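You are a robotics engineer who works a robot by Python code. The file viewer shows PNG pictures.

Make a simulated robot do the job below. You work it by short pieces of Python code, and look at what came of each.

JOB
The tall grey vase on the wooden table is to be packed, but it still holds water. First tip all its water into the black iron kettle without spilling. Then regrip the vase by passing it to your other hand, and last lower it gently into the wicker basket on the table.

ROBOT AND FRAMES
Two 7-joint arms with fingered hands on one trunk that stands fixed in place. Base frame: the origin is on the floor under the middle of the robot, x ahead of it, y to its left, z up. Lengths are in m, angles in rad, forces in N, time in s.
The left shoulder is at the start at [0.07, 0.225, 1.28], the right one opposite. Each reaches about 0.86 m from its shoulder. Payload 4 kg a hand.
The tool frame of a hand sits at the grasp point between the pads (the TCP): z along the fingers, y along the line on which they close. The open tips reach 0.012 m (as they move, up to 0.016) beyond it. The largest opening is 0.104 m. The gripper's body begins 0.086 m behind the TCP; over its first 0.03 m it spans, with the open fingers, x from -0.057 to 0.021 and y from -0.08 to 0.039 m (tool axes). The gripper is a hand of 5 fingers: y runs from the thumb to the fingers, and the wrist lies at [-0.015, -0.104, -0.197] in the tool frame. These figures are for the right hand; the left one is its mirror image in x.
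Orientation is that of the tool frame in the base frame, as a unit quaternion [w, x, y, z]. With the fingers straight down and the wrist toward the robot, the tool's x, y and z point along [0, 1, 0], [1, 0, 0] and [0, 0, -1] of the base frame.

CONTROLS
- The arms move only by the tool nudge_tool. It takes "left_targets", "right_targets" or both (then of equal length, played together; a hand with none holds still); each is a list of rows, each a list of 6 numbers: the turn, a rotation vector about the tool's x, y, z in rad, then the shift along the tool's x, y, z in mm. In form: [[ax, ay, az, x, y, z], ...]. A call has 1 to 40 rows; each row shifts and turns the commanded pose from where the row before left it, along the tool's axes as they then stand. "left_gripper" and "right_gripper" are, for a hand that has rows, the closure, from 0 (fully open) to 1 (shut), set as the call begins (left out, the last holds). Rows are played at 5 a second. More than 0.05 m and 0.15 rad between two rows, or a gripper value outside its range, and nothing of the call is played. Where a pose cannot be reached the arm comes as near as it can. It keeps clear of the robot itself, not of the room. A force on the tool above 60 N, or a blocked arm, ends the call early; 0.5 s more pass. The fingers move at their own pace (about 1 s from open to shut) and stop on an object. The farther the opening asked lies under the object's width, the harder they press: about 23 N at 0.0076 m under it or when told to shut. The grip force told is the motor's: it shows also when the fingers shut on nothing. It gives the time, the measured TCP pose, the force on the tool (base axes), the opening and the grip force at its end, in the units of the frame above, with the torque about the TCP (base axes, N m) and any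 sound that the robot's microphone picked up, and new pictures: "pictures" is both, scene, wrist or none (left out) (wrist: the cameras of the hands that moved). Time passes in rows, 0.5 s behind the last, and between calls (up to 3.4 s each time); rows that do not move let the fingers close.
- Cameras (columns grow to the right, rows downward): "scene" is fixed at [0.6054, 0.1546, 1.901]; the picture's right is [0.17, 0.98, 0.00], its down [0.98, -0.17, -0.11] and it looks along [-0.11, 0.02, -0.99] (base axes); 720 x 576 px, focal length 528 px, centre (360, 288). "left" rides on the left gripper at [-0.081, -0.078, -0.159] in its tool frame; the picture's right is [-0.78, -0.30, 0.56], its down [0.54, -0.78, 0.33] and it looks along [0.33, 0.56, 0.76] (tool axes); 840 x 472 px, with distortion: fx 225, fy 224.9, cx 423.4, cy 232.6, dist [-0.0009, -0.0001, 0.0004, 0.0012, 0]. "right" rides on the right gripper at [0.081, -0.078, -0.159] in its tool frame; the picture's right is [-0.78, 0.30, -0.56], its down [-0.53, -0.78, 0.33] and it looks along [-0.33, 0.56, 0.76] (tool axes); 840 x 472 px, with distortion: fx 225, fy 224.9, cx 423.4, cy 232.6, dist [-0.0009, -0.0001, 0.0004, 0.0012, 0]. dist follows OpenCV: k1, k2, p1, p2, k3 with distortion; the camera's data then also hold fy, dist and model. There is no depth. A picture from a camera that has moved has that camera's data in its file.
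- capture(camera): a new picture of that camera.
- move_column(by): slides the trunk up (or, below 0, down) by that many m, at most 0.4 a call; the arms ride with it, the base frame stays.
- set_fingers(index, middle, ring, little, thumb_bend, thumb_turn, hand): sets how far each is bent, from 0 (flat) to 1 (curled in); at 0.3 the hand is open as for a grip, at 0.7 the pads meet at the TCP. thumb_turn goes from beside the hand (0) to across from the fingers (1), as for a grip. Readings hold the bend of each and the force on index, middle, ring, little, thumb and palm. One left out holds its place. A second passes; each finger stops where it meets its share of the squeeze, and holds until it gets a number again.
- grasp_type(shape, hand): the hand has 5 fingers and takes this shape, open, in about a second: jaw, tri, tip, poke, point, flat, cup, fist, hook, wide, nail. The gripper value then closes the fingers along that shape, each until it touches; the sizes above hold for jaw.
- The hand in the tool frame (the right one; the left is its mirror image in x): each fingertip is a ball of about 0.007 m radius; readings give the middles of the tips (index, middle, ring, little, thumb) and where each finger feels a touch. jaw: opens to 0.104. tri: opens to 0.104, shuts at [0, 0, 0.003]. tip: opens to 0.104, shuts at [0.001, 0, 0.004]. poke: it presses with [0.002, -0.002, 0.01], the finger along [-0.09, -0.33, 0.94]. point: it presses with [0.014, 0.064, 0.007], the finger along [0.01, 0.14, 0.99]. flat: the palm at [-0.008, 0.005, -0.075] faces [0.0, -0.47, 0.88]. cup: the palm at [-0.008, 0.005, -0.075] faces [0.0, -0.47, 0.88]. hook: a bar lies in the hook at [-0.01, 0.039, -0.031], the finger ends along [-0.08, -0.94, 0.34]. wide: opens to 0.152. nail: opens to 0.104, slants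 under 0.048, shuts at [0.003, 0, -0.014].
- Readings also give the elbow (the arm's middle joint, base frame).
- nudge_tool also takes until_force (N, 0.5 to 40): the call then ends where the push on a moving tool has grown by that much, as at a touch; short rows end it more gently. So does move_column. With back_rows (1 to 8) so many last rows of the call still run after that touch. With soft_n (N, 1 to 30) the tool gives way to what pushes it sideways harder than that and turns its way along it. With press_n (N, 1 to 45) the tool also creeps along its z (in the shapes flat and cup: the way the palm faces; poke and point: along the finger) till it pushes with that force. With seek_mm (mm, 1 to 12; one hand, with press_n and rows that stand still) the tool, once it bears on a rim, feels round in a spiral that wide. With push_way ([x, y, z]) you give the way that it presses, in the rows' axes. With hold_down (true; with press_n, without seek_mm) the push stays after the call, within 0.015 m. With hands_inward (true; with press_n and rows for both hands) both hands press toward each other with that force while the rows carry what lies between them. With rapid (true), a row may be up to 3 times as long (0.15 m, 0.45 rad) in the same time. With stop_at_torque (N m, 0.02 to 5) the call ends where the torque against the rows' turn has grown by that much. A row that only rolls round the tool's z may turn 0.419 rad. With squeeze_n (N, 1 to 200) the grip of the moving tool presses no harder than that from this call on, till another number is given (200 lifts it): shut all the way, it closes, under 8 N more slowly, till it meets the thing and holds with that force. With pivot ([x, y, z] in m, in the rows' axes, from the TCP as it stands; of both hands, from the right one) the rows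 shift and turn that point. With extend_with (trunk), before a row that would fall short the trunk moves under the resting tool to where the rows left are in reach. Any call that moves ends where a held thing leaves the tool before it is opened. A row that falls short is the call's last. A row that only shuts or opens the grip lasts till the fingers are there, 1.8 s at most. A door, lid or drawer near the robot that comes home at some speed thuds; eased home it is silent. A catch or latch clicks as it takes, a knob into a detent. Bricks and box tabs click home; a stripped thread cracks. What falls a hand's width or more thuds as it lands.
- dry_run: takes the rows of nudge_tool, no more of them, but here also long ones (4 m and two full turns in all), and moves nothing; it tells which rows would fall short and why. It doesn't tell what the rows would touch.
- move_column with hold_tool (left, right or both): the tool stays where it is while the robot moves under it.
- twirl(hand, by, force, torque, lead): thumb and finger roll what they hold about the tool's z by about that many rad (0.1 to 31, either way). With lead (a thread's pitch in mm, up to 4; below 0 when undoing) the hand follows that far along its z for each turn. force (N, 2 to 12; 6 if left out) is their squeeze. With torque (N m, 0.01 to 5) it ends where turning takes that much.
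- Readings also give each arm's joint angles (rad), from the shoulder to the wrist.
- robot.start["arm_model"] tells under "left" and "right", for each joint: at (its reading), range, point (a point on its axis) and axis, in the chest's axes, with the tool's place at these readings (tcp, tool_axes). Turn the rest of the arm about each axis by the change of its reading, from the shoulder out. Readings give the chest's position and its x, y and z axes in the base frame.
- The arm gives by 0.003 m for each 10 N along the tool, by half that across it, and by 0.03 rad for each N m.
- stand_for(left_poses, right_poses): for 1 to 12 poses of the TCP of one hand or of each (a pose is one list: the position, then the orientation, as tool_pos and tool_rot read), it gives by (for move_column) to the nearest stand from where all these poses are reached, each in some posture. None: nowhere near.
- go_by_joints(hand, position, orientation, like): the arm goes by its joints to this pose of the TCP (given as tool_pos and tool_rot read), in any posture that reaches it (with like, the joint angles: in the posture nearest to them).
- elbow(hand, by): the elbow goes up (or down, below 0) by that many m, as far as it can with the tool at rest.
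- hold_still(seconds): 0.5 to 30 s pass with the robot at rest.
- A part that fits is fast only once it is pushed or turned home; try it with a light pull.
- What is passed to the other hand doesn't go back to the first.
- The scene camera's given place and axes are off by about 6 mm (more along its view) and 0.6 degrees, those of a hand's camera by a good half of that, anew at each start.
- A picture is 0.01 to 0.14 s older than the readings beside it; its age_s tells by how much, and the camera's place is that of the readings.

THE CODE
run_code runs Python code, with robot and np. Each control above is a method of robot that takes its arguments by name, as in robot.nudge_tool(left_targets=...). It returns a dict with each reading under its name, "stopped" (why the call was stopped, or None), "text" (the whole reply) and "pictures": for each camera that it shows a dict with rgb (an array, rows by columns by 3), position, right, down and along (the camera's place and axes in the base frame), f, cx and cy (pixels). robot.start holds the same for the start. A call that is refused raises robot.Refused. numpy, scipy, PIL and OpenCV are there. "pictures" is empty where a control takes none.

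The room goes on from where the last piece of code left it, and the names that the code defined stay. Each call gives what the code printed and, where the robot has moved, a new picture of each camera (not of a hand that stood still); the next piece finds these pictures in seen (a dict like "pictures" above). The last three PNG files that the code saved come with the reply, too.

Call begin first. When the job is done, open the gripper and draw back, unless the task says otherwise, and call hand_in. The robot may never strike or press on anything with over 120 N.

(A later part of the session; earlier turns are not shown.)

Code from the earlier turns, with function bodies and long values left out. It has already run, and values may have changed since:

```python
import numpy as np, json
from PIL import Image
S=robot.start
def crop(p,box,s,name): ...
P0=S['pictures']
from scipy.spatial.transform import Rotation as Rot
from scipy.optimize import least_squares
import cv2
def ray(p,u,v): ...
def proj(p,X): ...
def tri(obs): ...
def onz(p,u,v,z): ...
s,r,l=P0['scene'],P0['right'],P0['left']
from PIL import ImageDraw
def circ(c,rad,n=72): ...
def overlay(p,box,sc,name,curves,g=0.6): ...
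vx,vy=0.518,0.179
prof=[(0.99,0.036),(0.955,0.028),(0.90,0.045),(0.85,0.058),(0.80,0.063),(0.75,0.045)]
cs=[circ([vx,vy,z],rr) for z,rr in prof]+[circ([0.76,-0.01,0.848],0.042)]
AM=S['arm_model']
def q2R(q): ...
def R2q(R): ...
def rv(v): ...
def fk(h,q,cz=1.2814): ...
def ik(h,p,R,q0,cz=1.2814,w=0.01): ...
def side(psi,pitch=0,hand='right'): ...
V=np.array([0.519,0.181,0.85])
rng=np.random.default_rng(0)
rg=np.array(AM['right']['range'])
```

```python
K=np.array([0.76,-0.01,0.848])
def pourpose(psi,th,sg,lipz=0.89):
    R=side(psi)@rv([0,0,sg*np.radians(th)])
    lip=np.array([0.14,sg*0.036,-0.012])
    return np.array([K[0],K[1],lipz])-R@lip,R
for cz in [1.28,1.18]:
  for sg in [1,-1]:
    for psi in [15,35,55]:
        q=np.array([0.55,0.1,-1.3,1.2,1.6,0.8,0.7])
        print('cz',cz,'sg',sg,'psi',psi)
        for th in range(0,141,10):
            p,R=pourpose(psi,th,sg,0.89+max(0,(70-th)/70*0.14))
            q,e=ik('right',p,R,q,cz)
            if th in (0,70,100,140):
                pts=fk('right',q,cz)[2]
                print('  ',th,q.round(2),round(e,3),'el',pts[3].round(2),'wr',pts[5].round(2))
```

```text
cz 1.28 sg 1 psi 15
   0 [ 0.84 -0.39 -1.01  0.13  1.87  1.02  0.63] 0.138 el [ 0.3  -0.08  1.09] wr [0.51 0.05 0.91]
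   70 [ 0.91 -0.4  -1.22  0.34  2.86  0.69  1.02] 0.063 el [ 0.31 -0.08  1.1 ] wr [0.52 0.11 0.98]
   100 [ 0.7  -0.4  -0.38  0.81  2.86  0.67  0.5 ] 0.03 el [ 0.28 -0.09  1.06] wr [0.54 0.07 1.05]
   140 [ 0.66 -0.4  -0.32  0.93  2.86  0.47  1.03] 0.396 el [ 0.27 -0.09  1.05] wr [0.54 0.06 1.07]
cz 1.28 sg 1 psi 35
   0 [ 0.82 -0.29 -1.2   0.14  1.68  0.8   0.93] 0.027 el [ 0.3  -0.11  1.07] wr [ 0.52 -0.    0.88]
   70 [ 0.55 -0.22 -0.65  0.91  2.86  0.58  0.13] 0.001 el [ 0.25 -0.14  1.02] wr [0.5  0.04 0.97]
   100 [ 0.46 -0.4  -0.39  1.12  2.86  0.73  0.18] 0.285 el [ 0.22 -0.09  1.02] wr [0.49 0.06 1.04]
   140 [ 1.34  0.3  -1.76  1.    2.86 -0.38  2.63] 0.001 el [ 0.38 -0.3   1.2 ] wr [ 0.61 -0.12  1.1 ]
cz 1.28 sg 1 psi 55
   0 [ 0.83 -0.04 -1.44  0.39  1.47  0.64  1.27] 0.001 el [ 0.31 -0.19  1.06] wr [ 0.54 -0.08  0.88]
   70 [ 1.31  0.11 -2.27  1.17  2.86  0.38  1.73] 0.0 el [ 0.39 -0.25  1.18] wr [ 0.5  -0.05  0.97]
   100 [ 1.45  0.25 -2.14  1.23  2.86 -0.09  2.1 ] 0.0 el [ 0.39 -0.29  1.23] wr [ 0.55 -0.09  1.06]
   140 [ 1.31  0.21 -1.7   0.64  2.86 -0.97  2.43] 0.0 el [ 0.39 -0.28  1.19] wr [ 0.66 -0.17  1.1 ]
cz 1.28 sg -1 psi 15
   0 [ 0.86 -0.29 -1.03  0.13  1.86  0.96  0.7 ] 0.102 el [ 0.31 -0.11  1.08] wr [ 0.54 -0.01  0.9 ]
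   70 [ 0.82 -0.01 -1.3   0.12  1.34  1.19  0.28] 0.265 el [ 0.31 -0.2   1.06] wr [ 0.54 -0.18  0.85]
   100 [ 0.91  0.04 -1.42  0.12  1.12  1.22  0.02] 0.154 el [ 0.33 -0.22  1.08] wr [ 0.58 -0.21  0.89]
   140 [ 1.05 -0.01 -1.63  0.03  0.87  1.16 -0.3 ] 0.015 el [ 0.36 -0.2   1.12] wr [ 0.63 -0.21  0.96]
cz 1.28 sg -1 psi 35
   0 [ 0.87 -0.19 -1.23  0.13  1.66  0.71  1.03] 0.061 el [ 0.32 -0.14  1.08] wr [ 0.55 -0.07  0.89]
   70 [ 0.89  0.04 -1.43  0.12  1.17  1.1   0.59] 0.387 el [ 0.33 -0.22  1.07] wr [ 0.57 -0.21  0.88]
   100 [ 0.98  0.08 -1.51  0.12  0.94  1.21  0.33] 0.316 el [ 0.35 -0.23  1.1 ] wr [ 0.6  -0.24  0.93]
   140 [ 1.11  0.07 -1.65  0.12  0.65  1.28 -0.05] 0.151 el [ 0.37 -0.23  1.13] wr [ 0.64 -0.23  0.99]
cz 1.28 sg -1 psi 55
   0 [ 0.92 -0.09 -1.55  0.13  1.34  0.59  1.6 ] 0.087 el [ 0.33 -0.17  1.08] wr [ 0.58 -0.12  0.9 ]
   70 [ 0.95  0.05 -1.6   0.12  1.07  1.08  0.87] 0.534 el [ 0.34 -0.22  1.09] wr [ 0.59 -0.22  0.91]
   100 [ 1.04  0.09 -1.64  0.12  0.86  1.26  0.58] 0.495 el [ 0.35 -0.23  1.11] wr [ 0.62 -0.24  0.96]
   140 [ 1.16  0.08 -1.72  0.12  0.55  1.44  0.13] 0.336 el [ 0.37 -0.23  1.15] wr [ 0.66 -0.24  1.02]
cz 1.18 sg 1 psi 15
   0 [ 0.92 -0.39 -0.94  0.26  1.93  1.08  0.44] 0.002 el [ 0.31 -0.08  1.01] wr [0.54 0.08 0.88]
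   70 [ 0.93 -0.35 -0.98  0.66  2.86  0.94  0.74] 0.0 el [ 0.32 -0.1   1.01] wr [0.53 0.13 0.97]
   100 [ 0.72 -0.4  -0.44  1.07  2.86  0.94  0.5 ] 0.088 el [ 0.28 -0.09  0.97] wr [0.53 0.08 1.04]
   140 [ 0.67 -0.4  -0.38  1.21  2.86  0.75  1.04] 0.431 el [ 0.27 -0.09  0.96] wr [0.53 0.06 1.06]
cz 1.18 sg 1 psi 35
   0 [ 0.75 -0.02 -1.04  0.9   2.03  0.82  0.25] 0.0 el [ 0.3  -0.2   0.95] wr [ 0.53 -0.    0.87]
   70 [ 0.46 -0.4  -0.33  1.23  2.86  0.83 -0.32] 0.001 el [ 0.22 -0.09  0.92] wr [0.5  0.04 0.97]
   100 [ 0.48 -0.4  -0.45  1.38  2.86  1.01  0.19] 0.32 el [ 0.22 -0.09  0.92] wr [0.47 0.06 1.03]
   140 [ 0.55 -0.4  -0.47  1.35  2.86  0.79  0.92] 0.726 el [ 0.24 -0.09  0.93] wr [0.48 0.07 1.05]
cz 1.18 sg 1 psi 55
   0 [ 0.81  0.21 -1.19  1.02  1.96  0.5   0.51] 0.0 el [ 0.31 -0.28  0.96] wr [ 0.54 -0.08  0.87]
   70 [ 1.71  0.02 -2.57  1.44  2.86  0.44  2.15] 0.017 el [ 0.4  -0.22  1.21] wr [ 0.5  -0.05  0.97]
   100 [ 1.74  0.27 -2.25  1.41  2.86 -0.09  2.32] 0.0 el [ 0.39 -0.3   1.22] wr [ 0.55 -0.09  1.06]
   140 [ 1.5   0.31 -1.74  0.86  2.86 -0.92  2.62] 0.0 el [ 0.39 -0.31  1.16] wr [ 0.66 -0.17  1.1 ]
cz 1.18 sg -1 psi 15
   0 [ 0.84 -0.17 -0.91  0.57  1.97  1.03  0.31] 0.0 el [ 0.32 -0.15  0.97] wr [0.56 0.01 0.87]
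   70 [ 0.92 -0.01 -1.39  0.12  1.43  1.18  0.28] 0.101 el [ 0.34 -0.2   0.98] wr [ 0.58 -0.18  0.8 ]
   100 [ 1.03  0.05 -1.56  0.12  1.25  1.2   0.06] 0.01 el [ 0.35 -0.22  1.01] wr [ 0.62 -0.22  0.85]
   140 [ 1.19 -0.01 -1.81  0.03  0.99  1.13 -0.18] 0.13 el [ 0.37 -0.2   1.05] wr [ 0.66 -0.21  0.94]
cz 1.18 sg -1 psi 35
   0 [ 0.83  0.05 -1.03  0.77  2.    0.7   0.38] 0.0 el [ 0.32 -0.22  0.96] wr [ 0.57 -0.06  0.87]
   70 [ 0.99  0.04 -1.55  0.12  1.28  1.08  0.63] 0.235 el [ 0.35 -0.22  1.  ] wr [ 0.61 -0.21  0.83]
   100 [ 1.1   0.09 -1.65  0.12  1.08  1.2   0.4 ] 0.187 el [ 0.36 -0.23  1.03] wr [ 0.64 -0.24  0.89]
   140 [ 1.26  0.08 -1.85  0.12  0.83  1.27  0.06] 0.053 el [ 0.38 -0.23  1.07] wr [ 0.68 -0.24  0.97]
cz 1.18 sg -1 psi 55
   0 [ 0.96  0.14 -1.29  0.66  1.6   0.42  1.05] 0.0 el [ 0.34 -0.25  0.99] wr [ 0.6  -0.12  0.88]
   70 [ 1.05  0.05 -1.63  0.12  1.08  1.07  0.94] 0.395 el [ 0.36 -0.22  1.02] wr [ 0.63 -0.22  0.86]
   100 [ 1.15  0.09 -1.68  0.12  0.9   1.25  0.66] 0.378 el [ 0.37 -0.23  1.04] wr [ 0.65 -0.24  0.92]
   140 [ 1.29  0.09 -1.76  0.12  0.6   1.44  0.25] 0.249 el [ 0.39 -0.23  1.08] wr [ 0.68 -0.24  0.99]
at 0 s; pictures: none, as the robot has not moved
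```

```python
for cz in [1.2,1.12]:
  for sg in [1]:
    for psi in [35,45,55,65]:
        q=np.array([0.6,0.1,-1.3,1.2,-1.4,-0.8,-2.5])
        print('cz',cz,'sg',sg,'psi',psi)
        for th in range(0,141,10):
            p,R=pourpose(psi,th,sg,0.89+max(0,(70-th)/70*0.14))
            # keep elbow similar
            q[1]=0.2
            q,e=ik('right',p,R,q,cz)
            if th in (0,40,70,100,120,140):
                pts=fk('right',q,cz)[2]
                print('  ',th,q.round(2),round(e,3),'el',pts[3].round(2),'wr',pts[5].round(2))
```

```text
cz 1.2 sg 1 psi 35
   0 [ 0.77 -0.03 -1.11  0.81 -1.13 -0.83 -2.78] 0.0 el [ 0.31 -0.2   0.97] wr [ 0.53 -0.    0.87]
   40 [ 0.7  -0.08 -1.04  1.04 -0.54 -0.86 -2.84] 0.0 el [ 0.29 -0.18  0.96] wr [0.49 0.05 0.92]
   70 [ 0.74 -0.03 -1.01  1.18 -0.03 -0.85 -2.79] 0.0 el [ 0.3  -0.2   0.96] wr [0.5  0.04 0.97]
   100 [ 0.85  0.07 -0.9   1.31  0.57 -0.9  -2.77] 0.0 el [ 0.33 -0.23  0.99] wr [ 0.53 -0.01  1.06]
   120 [ 0.91  0.12 -0.77  1.27  0.96 -0.9  -2.82] 0.0 el [ 0.34 -0.25  1.01] wr [ 0.57 -0.06  1.09]
   140 [ 0.94  0.13 -0.61  1.13  1.32 -0.94 -2.93] 0.0 el [ 0.34 -0.26  1.02] wr [ 0.61 -0.12  1.1 ]
cz 1.2 sg 1 psi 45
   0 [ 0.78  0.09 -1.18  0.91 -1.14 -0.68 -2.7 ] 0.0 el [ 0.31 -0.24  0.97] wr [ 0.53 -0.04  0.87]
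   40 [ 0.72  0.09 -1.13  1.21 -0.37 -0.75 -2.91] 0.0 el [ 0.29 -0.24  0.96] wr [0.48 0.01 0.92]
   70 [ 0.76  0.13 -1.09  1.32  0.2  -0.77 -2.93] 0.0 el [ 0.3  -0.25  0.97] wr [ 0.49 -0.    0.97]
   100 [ 0.87  0.19 -0.94  1.37  0.85 -0.86 -3.  ] 0.0 el [ 0.33 -0.27  1.  ] wr [ 0.54 -0.05  1.06]
   120 [ 1.13  0.32 -1.17  1.26  1.51 -0.71 -3.  ] 0.004 el [ 0.36 -0.31  1.07] wr [ 0.58 -0.1   1.09]
   140 [ 1.02  0.23 -0.76  1.14  1.57 -0.98 -3.  ] 0.066 el [ 0.35 -0.29  1.04] wr [ 0.62 -0.14  1.11]
cz 1.2 sg 1 psi 55
   0 [ 0.82  0.19 -1.25  0.94 -1.28 -0.52 -2.49] 0.0 el [ 0.31 -0.27  0.98] wr [ 0.54 -0.08  0.87]
   40 [ 0.84  0.27 -1.35  1.31 -0.23 -0.61 -2.83] 0.0 el [ 0.31 -0.29  0.99] wr [ 0.48 -0.04  0.92]
   70 [ 0.95  0.32 -1.39  1.4   0.44 -0.58 -2.88] 0.0 el [ 0.33 -0.31  1.02] wr [ 0.5  -0.05  0.97]
   100 [ 1.43  0.38 -1.82  1.41  1.55 -0.32 -3.  ] 0.016 el [ 0.38 -0.33  1.15] wr [ 0.54 -0.09  1.06]
   120 [ 1.17  0.4  -1.23  1.39  1.57 -0.74 -3.  ] 0.124 el [ 0.36 -0.34  1.08] wr [ 0.56 -0.1   1.1 ]
   140 [ 1.01  0.24 -0.69  1.19  1.57 -1.15 -3.  ] 0.169 el [ 0.35 -0.29  1.04] wr [ 0.61 -0.15  1.13]
cz 1.2 sg 1 psi 65
   0 [ 0.92  0.25 -1.43  0.91 -1.55 -0.46 -2.05] 0.0 el [ 0.33 -0.29  1.01] wr [ 0.55 -0.12  0.88]
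   40 [ 1.08  0.38 -1.72  1.35 -0.32 -0.43 -2.44] 0.0 el [ 0.35 -0.33  1.05] wr [ 0.49 -0.09  0.92]
   70 [ 1.36  0.38 -2.    1.43  0.27 -0.22 -2.27] 0.0 el [ 0.38 -0.33  1.13] wr [ 0.51 -0.1   0.97]
   100 [ 1.78  0.23 -2.45  1.34  0.61  0.35 -1.74] 0.0 el [ 0.39 -0.29  1.25] wr [ 0.57 -0.12  1.06]
   120 [ 1.81  0.16 -2.57  1.08  0.61  0.8  -1.33] 0.0 el [ 0.39 -0.27  1.26] wr [ 0.62 -0.15  1.09]
   140 [ 1.62  0.07 -2.56  0.52  0.6   1.3  -0.9 ] 0.0 el [ 0.4  -0.24  1.2 ] wr [ 0.69 -0.18  1.1 ]
cz 1.12 sg 1 psi 35
   0 [ 0.91  0.1  -1.27  1.11 -0.75 -0.98 -3.  ] 0.0 el [ 0.33 -0.24  0.92] wr [ 0.53 -0.    0.87]
   40 [ 0.84  0.   -1.13  1.26 -0.3  -1.06 -2.92] 0.0 el [ 0.32 -0.21  0.91] wr [0.49 0.05 0.92]
   70 [ 0.86  0.01 -1.02  1.34  0.1  -1.04 -2.81] 0.0 el [ 0.33 -0.21  0.91] wr [0.5  0.04 0.97]
   100 [ 0.96  0.07 -0.85  1.4   0.61 -1.07 -2.74] 0.0 el [ 0.35 -0.23  0.94] wr [ 0.53 -0.01  1.06]
   120 [ 1.01  0.11 -0.71  1.33  0.95 -1.05 -2.74] 0.0 el [ 0.36 -0.25  0.96] wr [ 0.57 -0.06  1.09]
   140 [ 1.05  0.12 -0.56  1.19  1.26 -1.06 -2.78] 0.0 el [ 0.36 -0.25  0.97] wr [ 0.61 -0.12  1.1 ]
cz 1.12 sg 1 psi 45
   0 [ 0.88  0.2  -1.22  1.19 -0.79 -0.77 -3.  ] 0.0 el [ 0.33 -0.27  0.92] wr [ 0.53 -0.04  0.87]
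   40 [ 0.85  0.16 -1.18  1.41 -0.16 -0.93 -3.  ] 0.0 el [ 0.32 -0.26  0.91] wr [0.48 0.01 0.92]
   70 [ 0.86  0.16 -1.05  1.48  0.3  -0.96 -2.96] 0.0 el [ 0.32 -0.26  0.91] wr [ 0.49 -0.    0.97]
   100 [ 0.95  0.16 -0.83  1.46  0.85 -1.06 -2.95] 0.0 el [ 0.34 -0.26  0.94] wr [ 0.54 -0.05  1.06]
   120 [ 1.01  0.15 -0.67  1.32  1.17 -1.12 -2.97] 0.0 el [ 0.36 -0.26  0.96] wr [ 0.58 -0.1   1.09]
   140 [ 1.1   0.16 -0.59  1.07  1.5  -1.16 -3.  ] 0.001 el [ 0.37 -0.27  0.99] wr [ 0.63 -0.15  1.1 ]
cz 1.12 sg 1 psi 55
   0 [ 0.94  0.3  -1.31  1.22 -0.83 -0.59 -2.85] 0.0 el [ 0.33 -0.31  0.94] wr [ 0.54 -0.08  0.87]
   40 [ 0.95  0.33 -1.32  1.51 -0.01 -0.76 -2.98] 0.0 el [ 0.33 -0.31  0.94] wr [ 0.48 -0.04  0.92]
   70 [ 0.99  0.34 -1.24  1.56  0.56 -0.78 -3.  ] 0.0 el [ 0.34 -0.32  0.95] wr [ 0.5  -0.05  0.97]
   100 [ 1.42  0.43 -1.55  1.47  1.5  -0.58 -3.  ] 0.004 el [ 0.37 -0.34  1.08] wr [ 0.55 -0.09  1.06]
   120 [ 1.21  0.37 -1.05  1.37  1.57 -0.94 -3.  ] 0.078 el [ 0.37 -0.33  1.02] wr [ 0.58 -0.11  1.1 ]
   140 [ 1.11  0.19 -0.58  1.12  1.57 -1.28 -3.  ] 0.102 el [ 0.37 -0.28  0.99] wr [ 0.63 -0.16  1.11]
cz 1.12 sg 1 psi 65
   0 [ 0.96  0.36 -1.32  1.18 -1.07 -0.37 -2.58] 0.0 el [ 0.33 -0.32  0.94] wr [ 0.55 -0.12  0.87]
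   40 [ 1.2   0.46 -1.67  1.54  0.01 -0.52 -2.72] 0.0 el [ 0.35 -0.35  1.01] wr [ 0.49 -0.09  0.92]
   70 [ 1.49  0.45 -1.92  1.58  0.69 -0.33 -2.64] 0.0 el [ 0.37 -0.35  1.09] wr [ 0.51 -0.1   0.97]
   100 [ 2.02  0.18 -2.57  1.43  0.74  0.43 -1.68] 0.0 el [ 0.37 -0.27  1.25] wr [ 0.57 -0.12  1.06]
   120 [ 1.98  0.18 -2.57  1.15  0.58  0.84 -1.2 ] 0.0 el [ 0.38 -0.27  1.23] wr [ 0.62 -0.15  1.09]
   140 [ 1.79  0.1  -2.55  0.63  0.6   1.3  -0.81] 0.0 el [ 0.4  -0.25  1.18] wr [ 0.69 -0.18  1.1 ]
at 0 s; pictures: none, as the robot has not moved
```

```python
last=S
def st(o,h):
    return np.array(o[h+'_tool_pos']),q2R(o[h+'_tool_rot'])
def show(o,hs=('right',)):
    print('t',o['t'],'stopped',o['stopped'],'chest',o['chest position'], 'sound',o.get('sound'))
    for h in hs:
        print(' ',h,'pos',o[h+'_tool_pos'],'rot',o[h+'_tool_rot'],'F',o[h+'_contact_force'],'T',o[h+'_wrist_torque'])
        print('   open',o[h+'_opening'],'grip',o[h+'_grip_force'],'ff',o[h+'_finger forces'],'q',o[h+'_joint angles'],'el',o[h+'_elbow'])
pt=np.array([0.43,-0.08,1.08]);Rt=side(65)
qt,e=ik('right',pt,Rt,np.array([0.7,0.4,-1.3,1.9,-1.0,-0.5,-2.4]),1.2814,w=0.003)
print(qt,e)
q0=np.array(S['right_joint angles'])
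for a in np.linspace(0,1,6):
    p,R,pts=fk('right',q0+(qt-q0)*a);print(p,pts[3],pts[5])
```

```text
[ 0.5547  1.0685 -1.4095  2.3536 -1.0191 -0.8486 -2.9097] 1.790648792531293e-05
[0.4377 0.0497 1.156 ] [ 0.3799 -0.2709  1.3866] [0.3331 0.0343 1.3531]
[0.3514 0.0886 1.0984] [ 0.3839 -0.3269  1.3004] [ 0.3616 -0.0171  1.2953]
[0.2985 0.1125 1.1172] [ 0.356  -0.3798  1.2216] [ 0.3676 -0.0694  1.2275]
[0.3162 0.1003 1.154 ] [ 0.3024 -0.428   1.1627] [ 0.3489 -0.1209  1.1603]
[0.3813 0.0369 1.148 ] [ 0.2344 -0.4702  1.1323] [ 0.3082 -0.1698  1.1035]
[ 0.43 -0.08  1.08] [ 0.1654 -0.505   1.1333] [ 0.252  -0.2146  1.0649]
at 0 s; pictures: none, as the robot has not moved
```

```python
pt=np.array([0.43,-0.08,0.98]);Rt=side(70)
qt,e=ik('right',pt,Rt,np.array([0.2,0.5,-0.9,1.9,-1.0,-0.3,-2.4]),1.2814,w=0.003)
print(qt,e,fk('right',qt)[2][3])
last=robot.go_by_joints(hand='right',position=pt.tolist(),orientation=R2q(Rt),like=qt.tolist())
show(last); print(last['text'])
```

```text
[ 0.0569  0.8872 -0.9584  2.0318 -1.5669 -0.4849 -2.557 ] 1.538667776301606e-05 [ 0.0939 -0.4708  1.0612]
t 4.1 stopped None chest [0.0001, 0.0005, 1.2811] sound None
  right pos [0.4291, -0.0804, 0.9796] rot [-0.406, 0.58, 0.406, 0.578] F [-0.1, 0.1, -0.5] T [0.01, 0.01, 0.02]
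   open 0.1038 grip 0.1 ff [0.0, 0.0, 0.0, 0.0, 0.0, 0.1] q [0.042, 0.885, -0.935, 2.04, -1.559, -0.468, -2.569] el [0.0909, -0.4719, 1.0574]
t: 4.1
left_tool_pos: [0.3651, 0.4067, 1.1392]
left_tool_rot: [0.0, 0.707, 0.707, 0.0]
left_contact_force: [0.4, -0.5, -0.5]
left_wrist_torque: [-0.02, 0.03, -0.03]
left_opening: 0.1035
left_grip_force: 0.0
left_shape: jaw
left_bend: [0.3, 0.3, 0.3, 0.3, 0.3, 0.97]
left_finger forces: [0.0, 0.1, 0.1, 0.0, 0.1, 0.0]
left_fingertips: [[-0.0047, 0.058, 0.0025], [0.0108, 0.0593, 0.0036], [0.0282, 0.0597, -0.0001], [0.0432, 0.057, -0.0188], [0.0002, -0.0591, 0.0021]]
left_joint angles: [-0.138, 1.0, 0.771, 2.368, 1.225, -1.782, 0.354]
left_elbow: [0.0613, 0.51, 1.1131]
right_tool_pos: [0.4291, -0.0804, 0.9796]
right_tool_rot: [-0.406, 0.58, 0.406, 0.578]
right_contact_force: [-0.1, 0.1, -0.5]
right_wrist_torque: [0.01, 0.01, 0.02]
right_opening: 0.1038
right_grip_force: 0.1
right_shape: jaw
right_bend: [0.3, 0.3, 0.3, 0.3, 0.3, 0.97]
right_finger forces: [0.0, 0.0, 0.0, 0.0, 0.0, 0.1]
right_fingertips: [[0.0056, 0.0579, 0.0029], [-0.0108, 0.0587, 0.0038], [-0.0279, 0.0591, -0.0001], [-0.0429, 0.0573, -0.0191], [-0.0005, -0.059, 0.0016]]
right_joint angles: [0.042, 0.885, -0.935, 2.04, -1.559, -0.468, -2.569]
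right_elbow: [0.0909, -0.4719, 1.0574]
trunk travel left (down, up): [-0.775, 0.165]
chest position: [0.0001, 0.0005, 1.2811]
chest axes: [[1.0, 0.0, -0.0002], [0.0, 1.0, 0.0], [0.0002, 0.0, 1.0]]
at 4 s; pictures: scene, right
```

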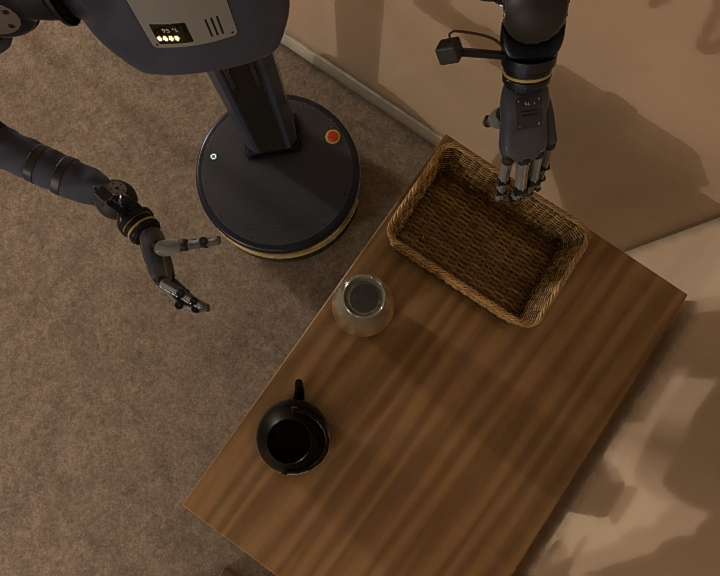

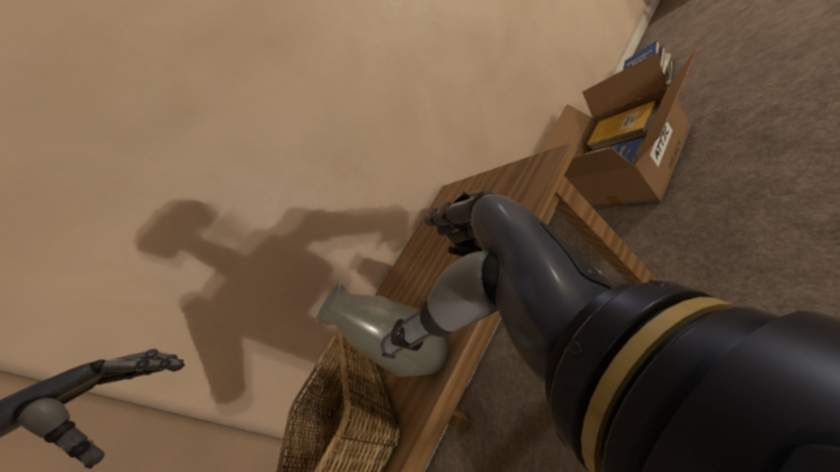

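```python
cmd={'right':(pt.copy(),Rt.copy()),'left':st(last,'left')}
def rows_of(start,poses):
    p,R=start;out=[]
    for p2,R2 in poses:
        out.append([float(x) for x in np.r_[Rot.from_matrix(R.T@R2).as_rotvec(),R.T@(p2-p)*1000]]);p,R=p2,R2
    return out
def line(start,p2,R2=None,ds=0.025,da=0.1,ease=True,n=None):
    p,R=start
    p2=np.array(p2,float)
    if R2 is None:R2=R
    w=Rot.from_matrix(R.T@R2).as_rotvec()
    k=1.5 if ease else 1
    if n is None:n=max(2,int(np.ceil(k*max(np.linalg.norm(p2-p)/ds,np.linalg.norm(w)/da))))
    out=[]
    for i in range(1,n+1):
        a=i/n
        if ease:a=a*a*(3-2*a)
        out.append((p+(p2-p)*a,R@rv(w*a)))
    return out
def play(h,poses,**kw):
    global last
    for i in range(0,len(poses),40):
        ch=poses[i:i+40]
        last=robot.nudge_tool(**{h+'_targets':rows_of(cmd[h],ch)},**kw)
        if last['stopped']:
            cmd[h]=st(last,h);print('STOPPED',last['stopped']);return last
        cmd[h]=ch[-1]
    p,R=st(last,h)
    print(h,'err mm',((p-cmd[h][0])*1000).round(1),'rot',Rot.from_matrix(R@cmd[h][1].T).as_rotvec().round(3))
    return last
def goto(h,p,R=None,ds=0.025,da=0.1,n=None,ease=True,**kw):
    return play(h,line(cmd[h],p,R,ds,da,ease,n),**kw)
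def col(by,**kw):
    global last
    z0=last['chest position'][2]
    last=robot.move_column(by=by,**kw)
    for h in cmd:
        if kw.get('hold_tool') not in (h,'both'):
            cmd[h]=(cmd[h][0]+[0,0,by],cmd[h][1])
    return last
def dry(h,poses,start=None):
    o=robot.dry_run(**{h+'_targets':rows_of(start or cmd[h],poses)});print(o['text']);return o
col(-0.09);show(last,('right','left'))
goto('right',[0.44,-0.03,0.77],side(58));show(last)
```

```text
t 5.7 stopped None chest [0.0004, 0.0004, 1.1898] sound None
  right pos [0.43, -0.0797, 0.891] rot [-0.407, 0.579, 0.406, 0.578] F [-1.0, -0.3, 0.3] T [-0.02, 0.01, -0.01]
   open 0.1038 grip 0.1 ff [0.0, 0.0, 0.0, 0.0, 0.0, 0.0] q [0.04, 0.883, -0.93, 2.042, -1.555, -0.463, -2.573] el [0.0904, -0.4716, 0.9702]
  left pos [0.3633, 0.4072, 1.0496] rot [0.0, 0.707, 0.707, 0.0] F [0.0, -0.4, 0.3] T [-0.01, -0.02, -0.02]
   open 0.1035 grip 0.1 ff [0.0, 0.0, 0.1, 0.1, 0.1, 0.0] q [-0.141, 1.004, 0.773, 2.367, 1.227, -1.78, 0.356] el [0.0617, 0.5109, 1.0244]
right err mm [-1.8 -1.4  1.7] rot [ 0.001  0.001 -0.002]
t 7.8 stopped None chest [0.0006, 0.0005, 1.1898] sound None
  right pos [0.4382, -0.0314, 0.7717] rot [-0.343, 0.619, 0.342, 0.619] F [0.3, -0.1, 0.1] T [0.0, 0.04, -0.02]
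   open 0.1038 grip 0.1 ff [0.0, 0.0, 0.0, 0.0, 0.1, 0.0] q [0.014, 0.504, -1.031, 1.6, -1.784, -0.712, -2.517] el [0.0822, -0.3707, 0.894]
at 8 s; pictures: scene, right, left
```

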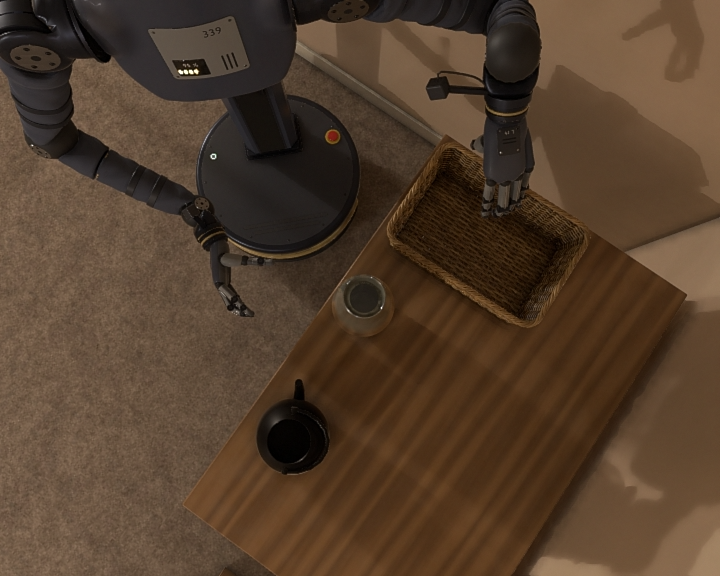

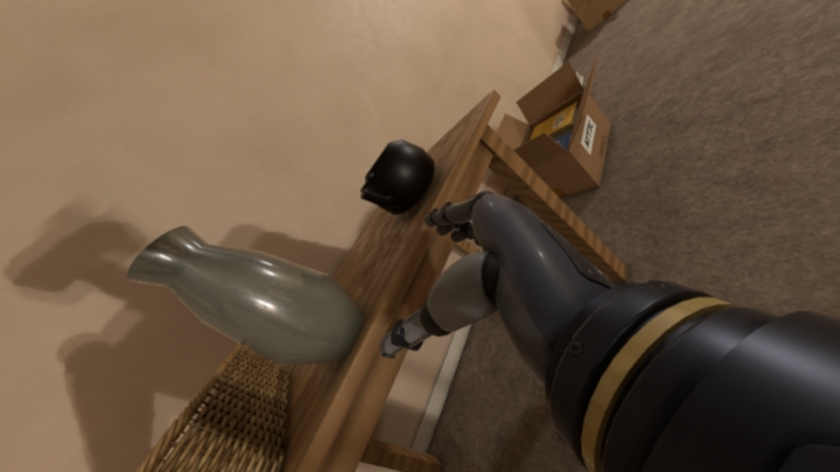

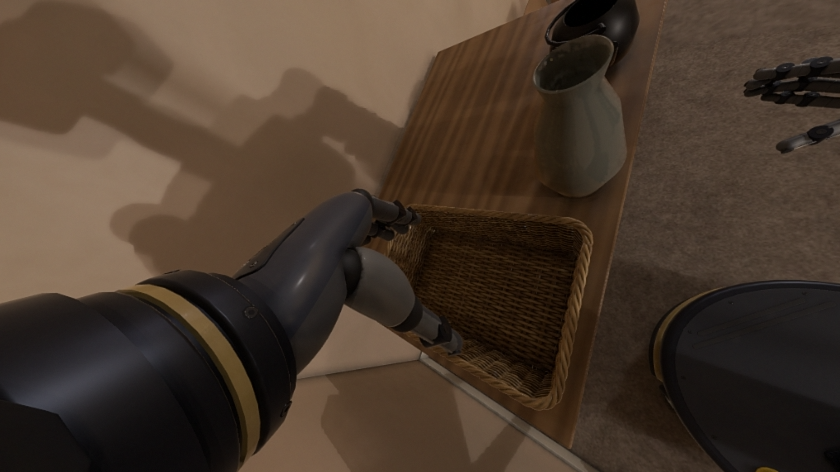

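```python
P1=dict(seen)
def rect(p,c,zr,hw,name,res=0.0003,grid=0.02,g=0.6,u=None):
    d=np.array(c[:2])-np.array(p['position'][:2]);D=np.linalg.norm(d);d/=D
    if u is None:u=np.array([d[1],-d[0],0])
    us=np.arange(-hw,hw,res);zs=np.arange(zr[1],zr[0],-res)
    U,Z=np.meshgrid(us,zs)
    X=np.array([c[0],c[1],0])+U[...,None]*u+Z[...,None]*np.array([0,0,1])
    uv=proj(p,X.reshape(-1,3)).reshape(U.shape+(2,)).astype('float32')
    im=cv2.remap(np.asarray(p['rgb']).astype('uint8'),uv[...,0]-0.5,uv[...,1]-0.5,cv2.INTER_CUBIC)
    im=Image.fromarray(((im/255.)**g*255).astype('uint8'));dr=ImageDraw.Draw(im)
    for z in np.arange(np.ceil(zr[0]/grid)*grid,zr[1],grid):
        y=(zr[1]-z)/res;dr.line([(0,y),(im.width,y)],fill=(0,255,255),width=1);dr.text((2,y),'%.2f'%z,fill='yellow')
    for x in np.arange(-np.floor(hw/grid)*grid,hw,grid):
        xx=(x+hw)/res;dr.line([(xx,0),(xx,im.height)],fill=(0,255,255) if abs(x)>1e-6 else (255,0,0),width=1);dr.text((xx+2,2),'%.2f'%x,fill='yellow')
    im.save(name);print('cam',p['position'],'D',D,'u',u)
rect(P1['right'],[0.519,0.181],(0.72,1.02),0.1,'a.png')
rect(P1['right'],[0.76,-0.01],(0.72,0.92),0.14,'b.png')
```

```text
cam [ 0.2877 -0.1233  0.8521] D 0.3822279163012561 u [ 0.7961 -0.6051  0.    ]
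cam [ 0.2877 -0.1233  0.8521] D 0.485699680872862 u [ 0.2333 -0.9724  0.    ]
at 8 s; pictures: a.png, b.png
```

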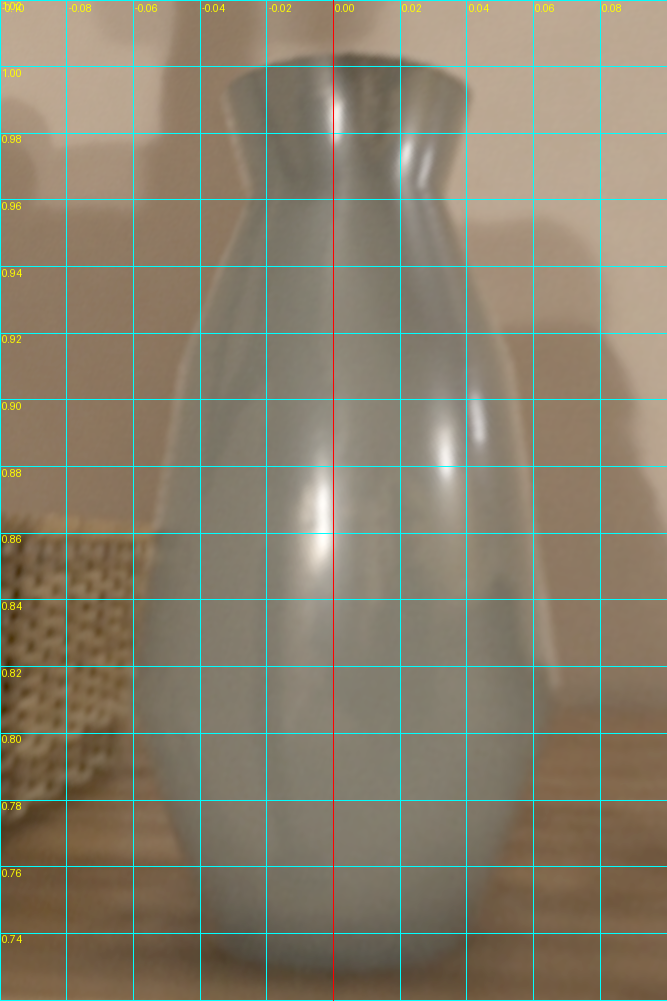

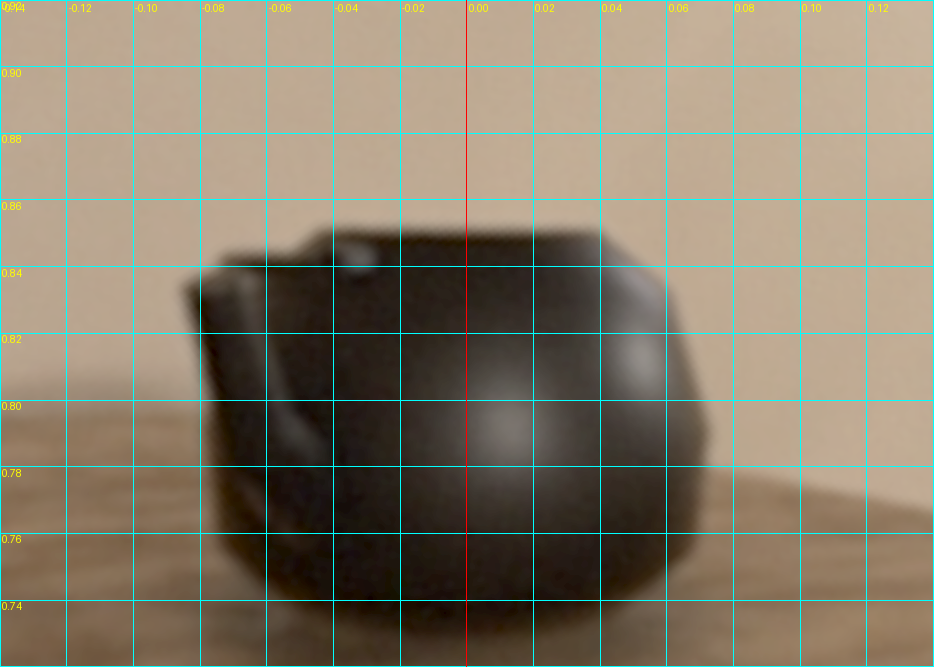

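```python
prof=[(0.742,0.040),(0.812,0.0625),(0.91,0.049),(0.962,0.029),(0.992,0.0365)]
vx,vy=0.523,0.181
cs=[circ([vx,vy,z],rr) for z,rr in prof]+[circ([0.76,-0.012,0.85],0.042)]
def tile(items,name):
    ims=[]
    for p,box,sc in items:
        overlay(p,box,sc,'t.png',cs_cur);ims.append(Image.open('t.png').copy())
    W=sum(i.width for i in ims);H=max(i.height for i in ims);o=Image.new('RGB',(W,H));x=0
    for i in ims:o.paste(i,(x,0));x+=i.width
    import os;os.remove('t.png');o.save(name)
cs_cur=cs
tile([(P0['left'],(520,20,660,230),4),(P1['left'],(510,0,650,210),4)],'a.png')
tile([(P0['right'],(240,160,440,280),5),(P1['scene'],(240,260,410,490),3)],'b.png')
tile([(P1['right'],(110,130,450,380),3.5)],'c.png')
```

```text
at 8 s; pictures: a.png, b.png, c.png
```

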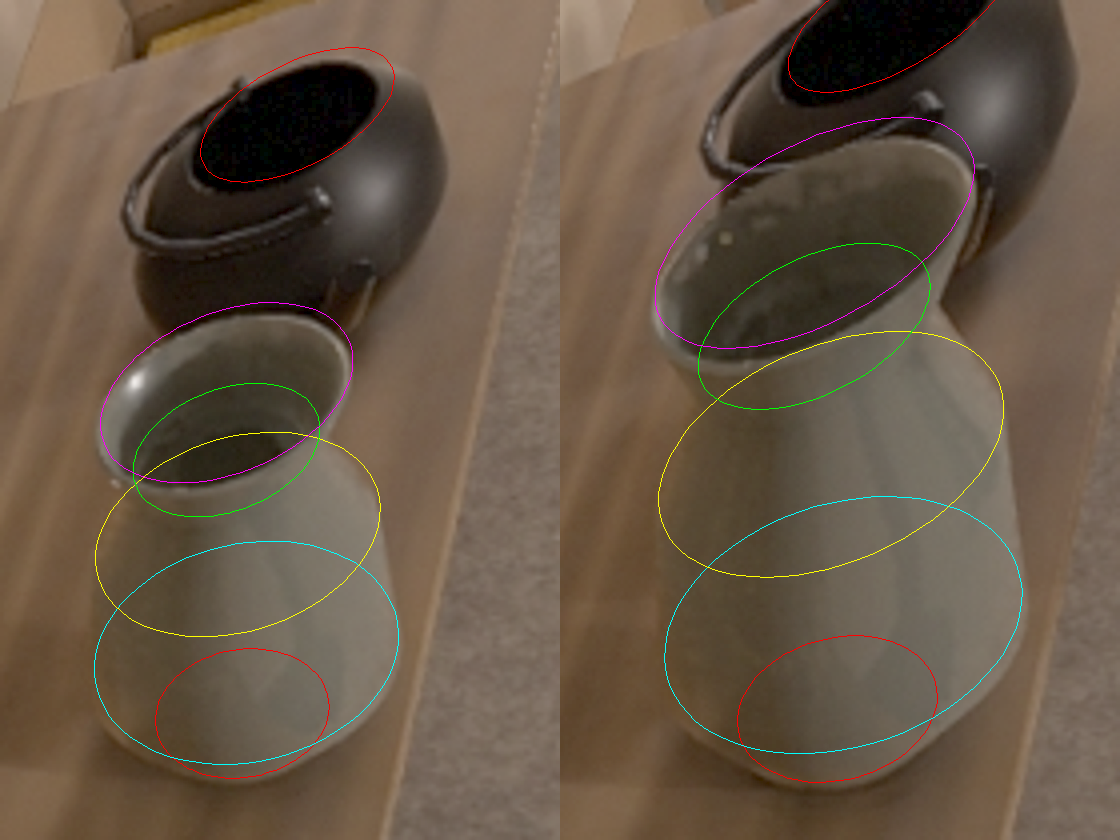

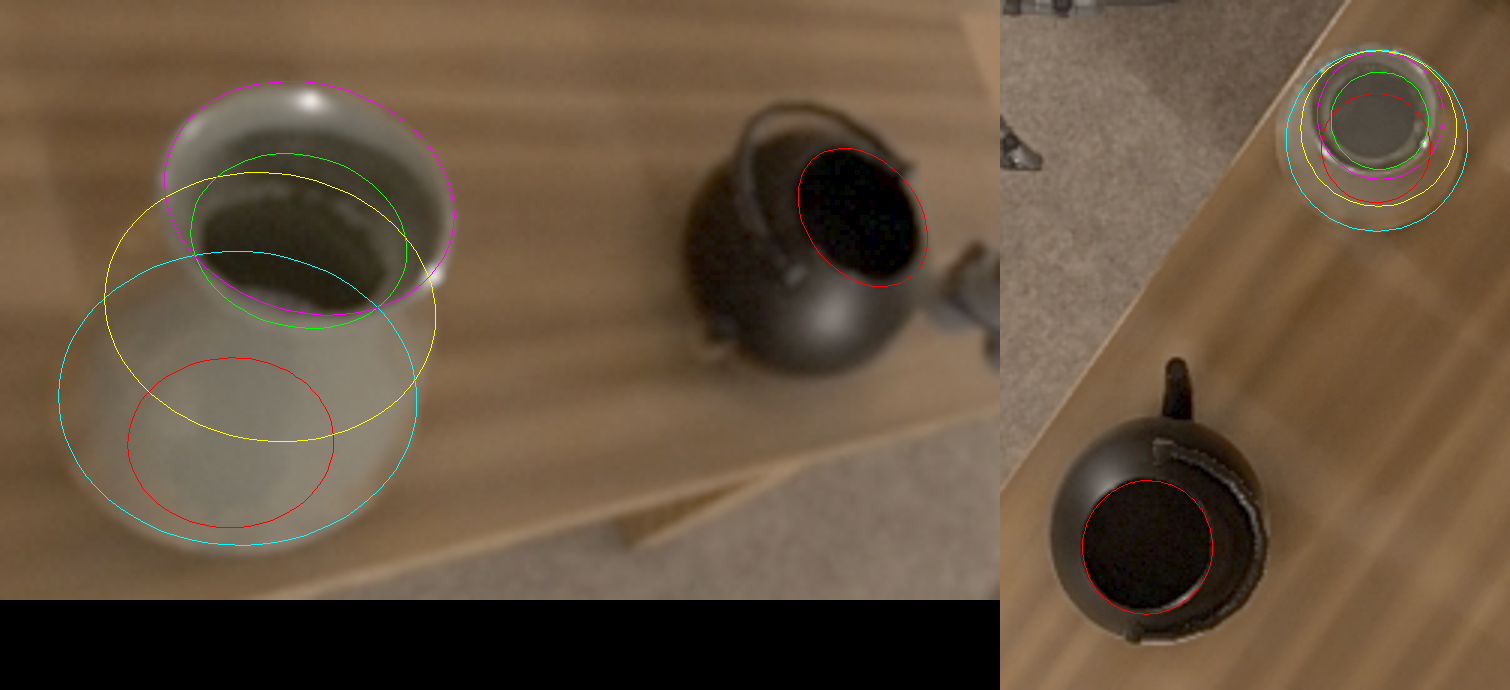

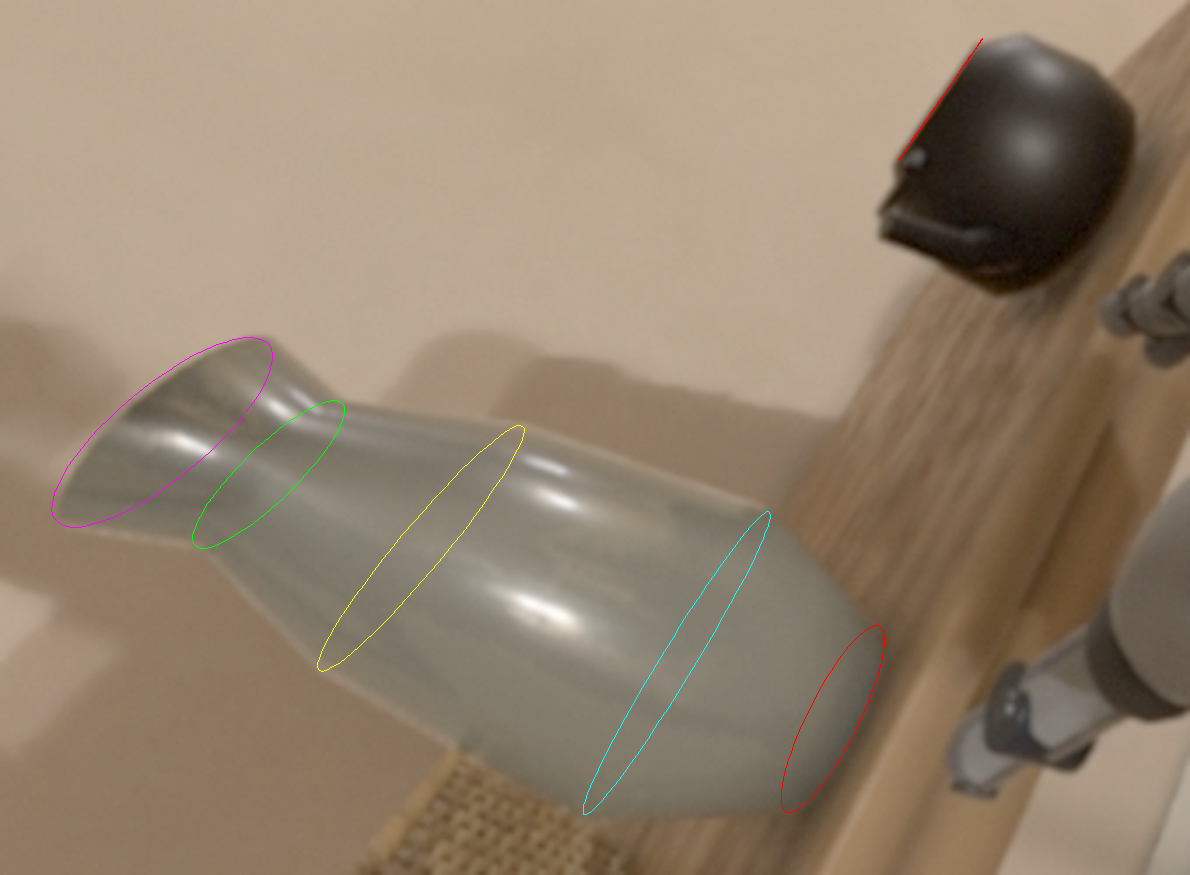

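```python
VX=np.array([0.521,0.180]);K=np.array([0.758,-0.009,0.849]);ZT=0.742
last=robot.grasp_type(shape='wide',hand='right');print(last['right_fingertips'],last['right_opening'],last['right_bend'])
Rg=side(62);zg=0.858
pg=np.r_[VX,zg]+0.008*Rg[:,2]
pre=pg-0.14*Rg[:,2]
lipT=np.array([0.991-zg,0.0365,-0.008])
def pourpose(psi,th,lip):
    R=side(psi)@rv([0,0,np.radians(th)])
    return np.array(lip)-R@lipT,R
for psi in [25,35,45]:
    poses=[(pre,Rg),(pg,Rg),(pg+[0,0,0.06],Rg)]
    for th in [0,20,40,60,70,80,90,100,110,120,130,140]:
        poses.append(pourpose(psi,th,[K[0],K[1],0.885+max(0,(75-th)/75*0.25)]))
    print(psi);o=dry('right',poses)
print(o.keys())
```

```text
[[0.0064, 0.0824, -0.0144], [-0.0111, 0.0818, -0.0129], [-0.0268, 0.081, -0.0147], [-0.0453, 0.0759, -0.0361], [-0.0001, -0.0824, -0.0142]] 0.1512 [0.14, 0.17, 0.15, 0.01, 0.0, 1.0]
25
every row is in reach
right fingertips at the last pose, as now bent (base frame): [[0.703, 0.094, 0.953], [0.7, 0.104, 0.966], [0.694, 0.113, 0.979], [0.672, 0.11, 0.996], [0.755, -0.017, 1.063]]
35
every row is in reach
right fingertips at the last pose, as now bent (base frame): [[0.686, 0.083, 0.953], [0.681, 0.092, 0.966], [0.673, 0.1, 0.979], [0.652, 0.093, 0.996], [0.757, -0.017, 1.063]]
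45
right hand would fall short: row 14, 15 (row 14: joint 7 at its end (1 is at the shoulder); short by 0.024 m and 0.175 rad; another posture of the arm reaches the last pose; with extend_with the robot looks for a place from which the rows are in reach)
right fingertips at the last pose, as now bent (base frame): [[0.671, 0.069, 0.953], [0.664, 0.078, 0.966], [0.656, 0.083, 0.979], [0.636, 0.073, 0.996], [0.758, -0.018, 1.063]]
dict_keys(['stopped', 'text', 'right hand would fall short', 'right fingertips at the last pose, as now bent (base frame)', 'pictures'])
at 9 s; pictures: scene, right
```

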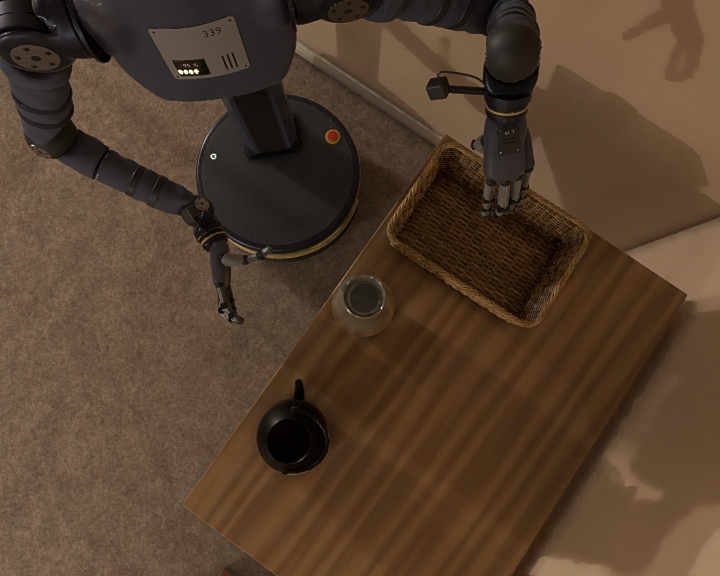

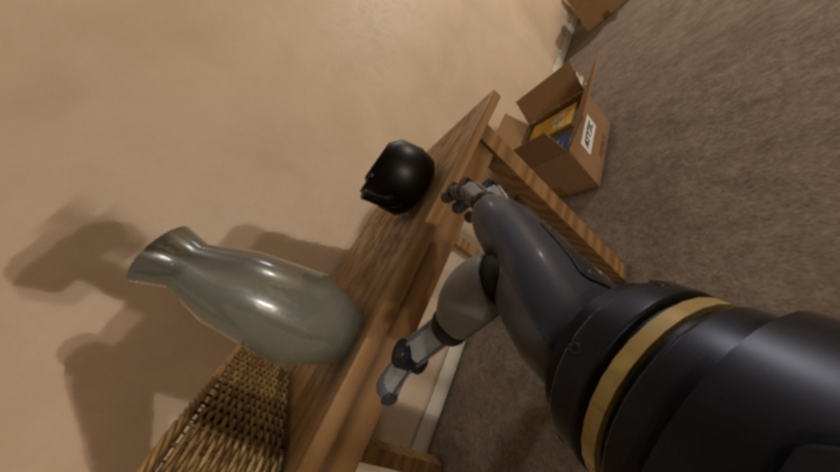

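```python
goto('right',[0.44,-0.01,zg],Rg)
goto('right',pg-0.10*Rg[:,2],Rg);show(last)
```

```text
right err mm [-0.4  0.7 -1.5] rot [-0.001  0.004 -0.002]
right err mm [ 0.1 -1.   0.2] rot [-0.001  0.004 -0.002]
t 12.0 stopped None chest [-0.0004, 0.0007, 1.1903] sound None
  right pos [0.4779, 0.0978, 0.8582] rot [-0.364, 0.608, 0.363, 0.605] F [1.0, 0.7, -0.5] T [0.01, 0.0, 0.01]
   open 0.1517 grip 0.1 ff [0.0, 0.0, 0.0, 0.0, 0.1, 0.0] q [0.318, 0.319, -1.251, 1.681, -1.25, -0.775, -3.023] el [0.1774, -0.3092, 0.8888]
at 12 s; pictures: scene, right
```

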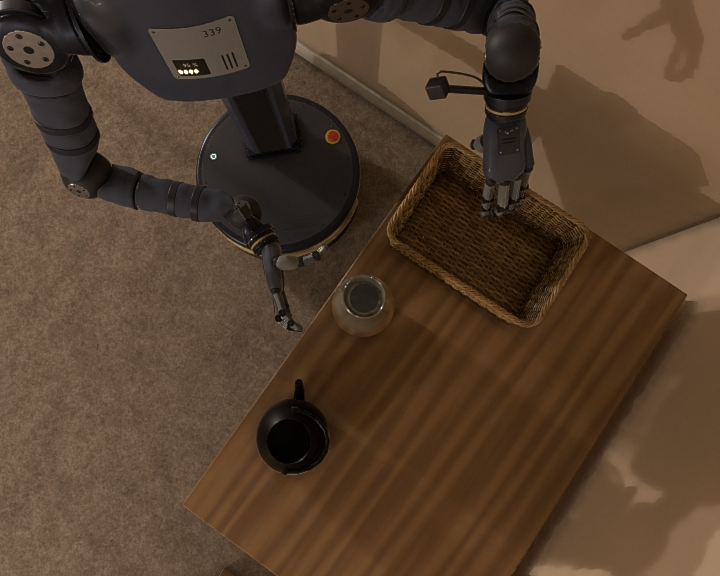

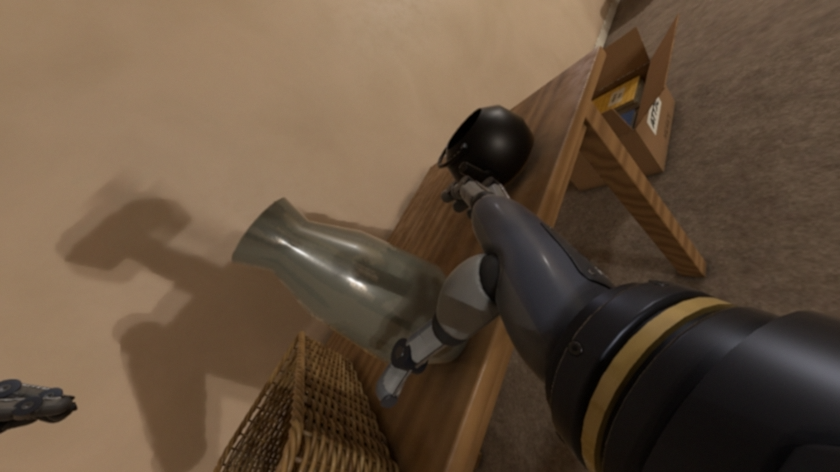

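```python
last=robot.elbow(hand='right',by=0.05);show(last)
c=robot.capture(camera='right');print(c.keys())
pc=c['pictures']['right']
rect(pc,VX,(0.72,1.02),0.1,'a.png')
```

```text
t 13.1 stopped None chest [-0.0001, 0.0007, 1.1898] sound None
  right pos [0.4784, 0.0974, 0.8579] rot [-0.363, 0.609, 0.362, 0.606] F [1.2, 0.5, -0.2] T [-0.02, 0.01, -0.02]
   open 0.1517 grip 0.1 ff [0.0, 0.1, 0.0, 0.0, 0.0, 0.0] q [0.635, 0.358, -1.648, 1.682, -1.075, -1.07, -2.866] el [0.2542, -0.3195, 0.9344]
dict_keys(['stopped', 'text', 'taken', 'pictures'])
cam [ 0.3342 -0.0058  0.9402] D 0.26346893555028456 u [ 0.7052 -0.709   0.    ]
at 13 s; pictures: scene, a.png
```

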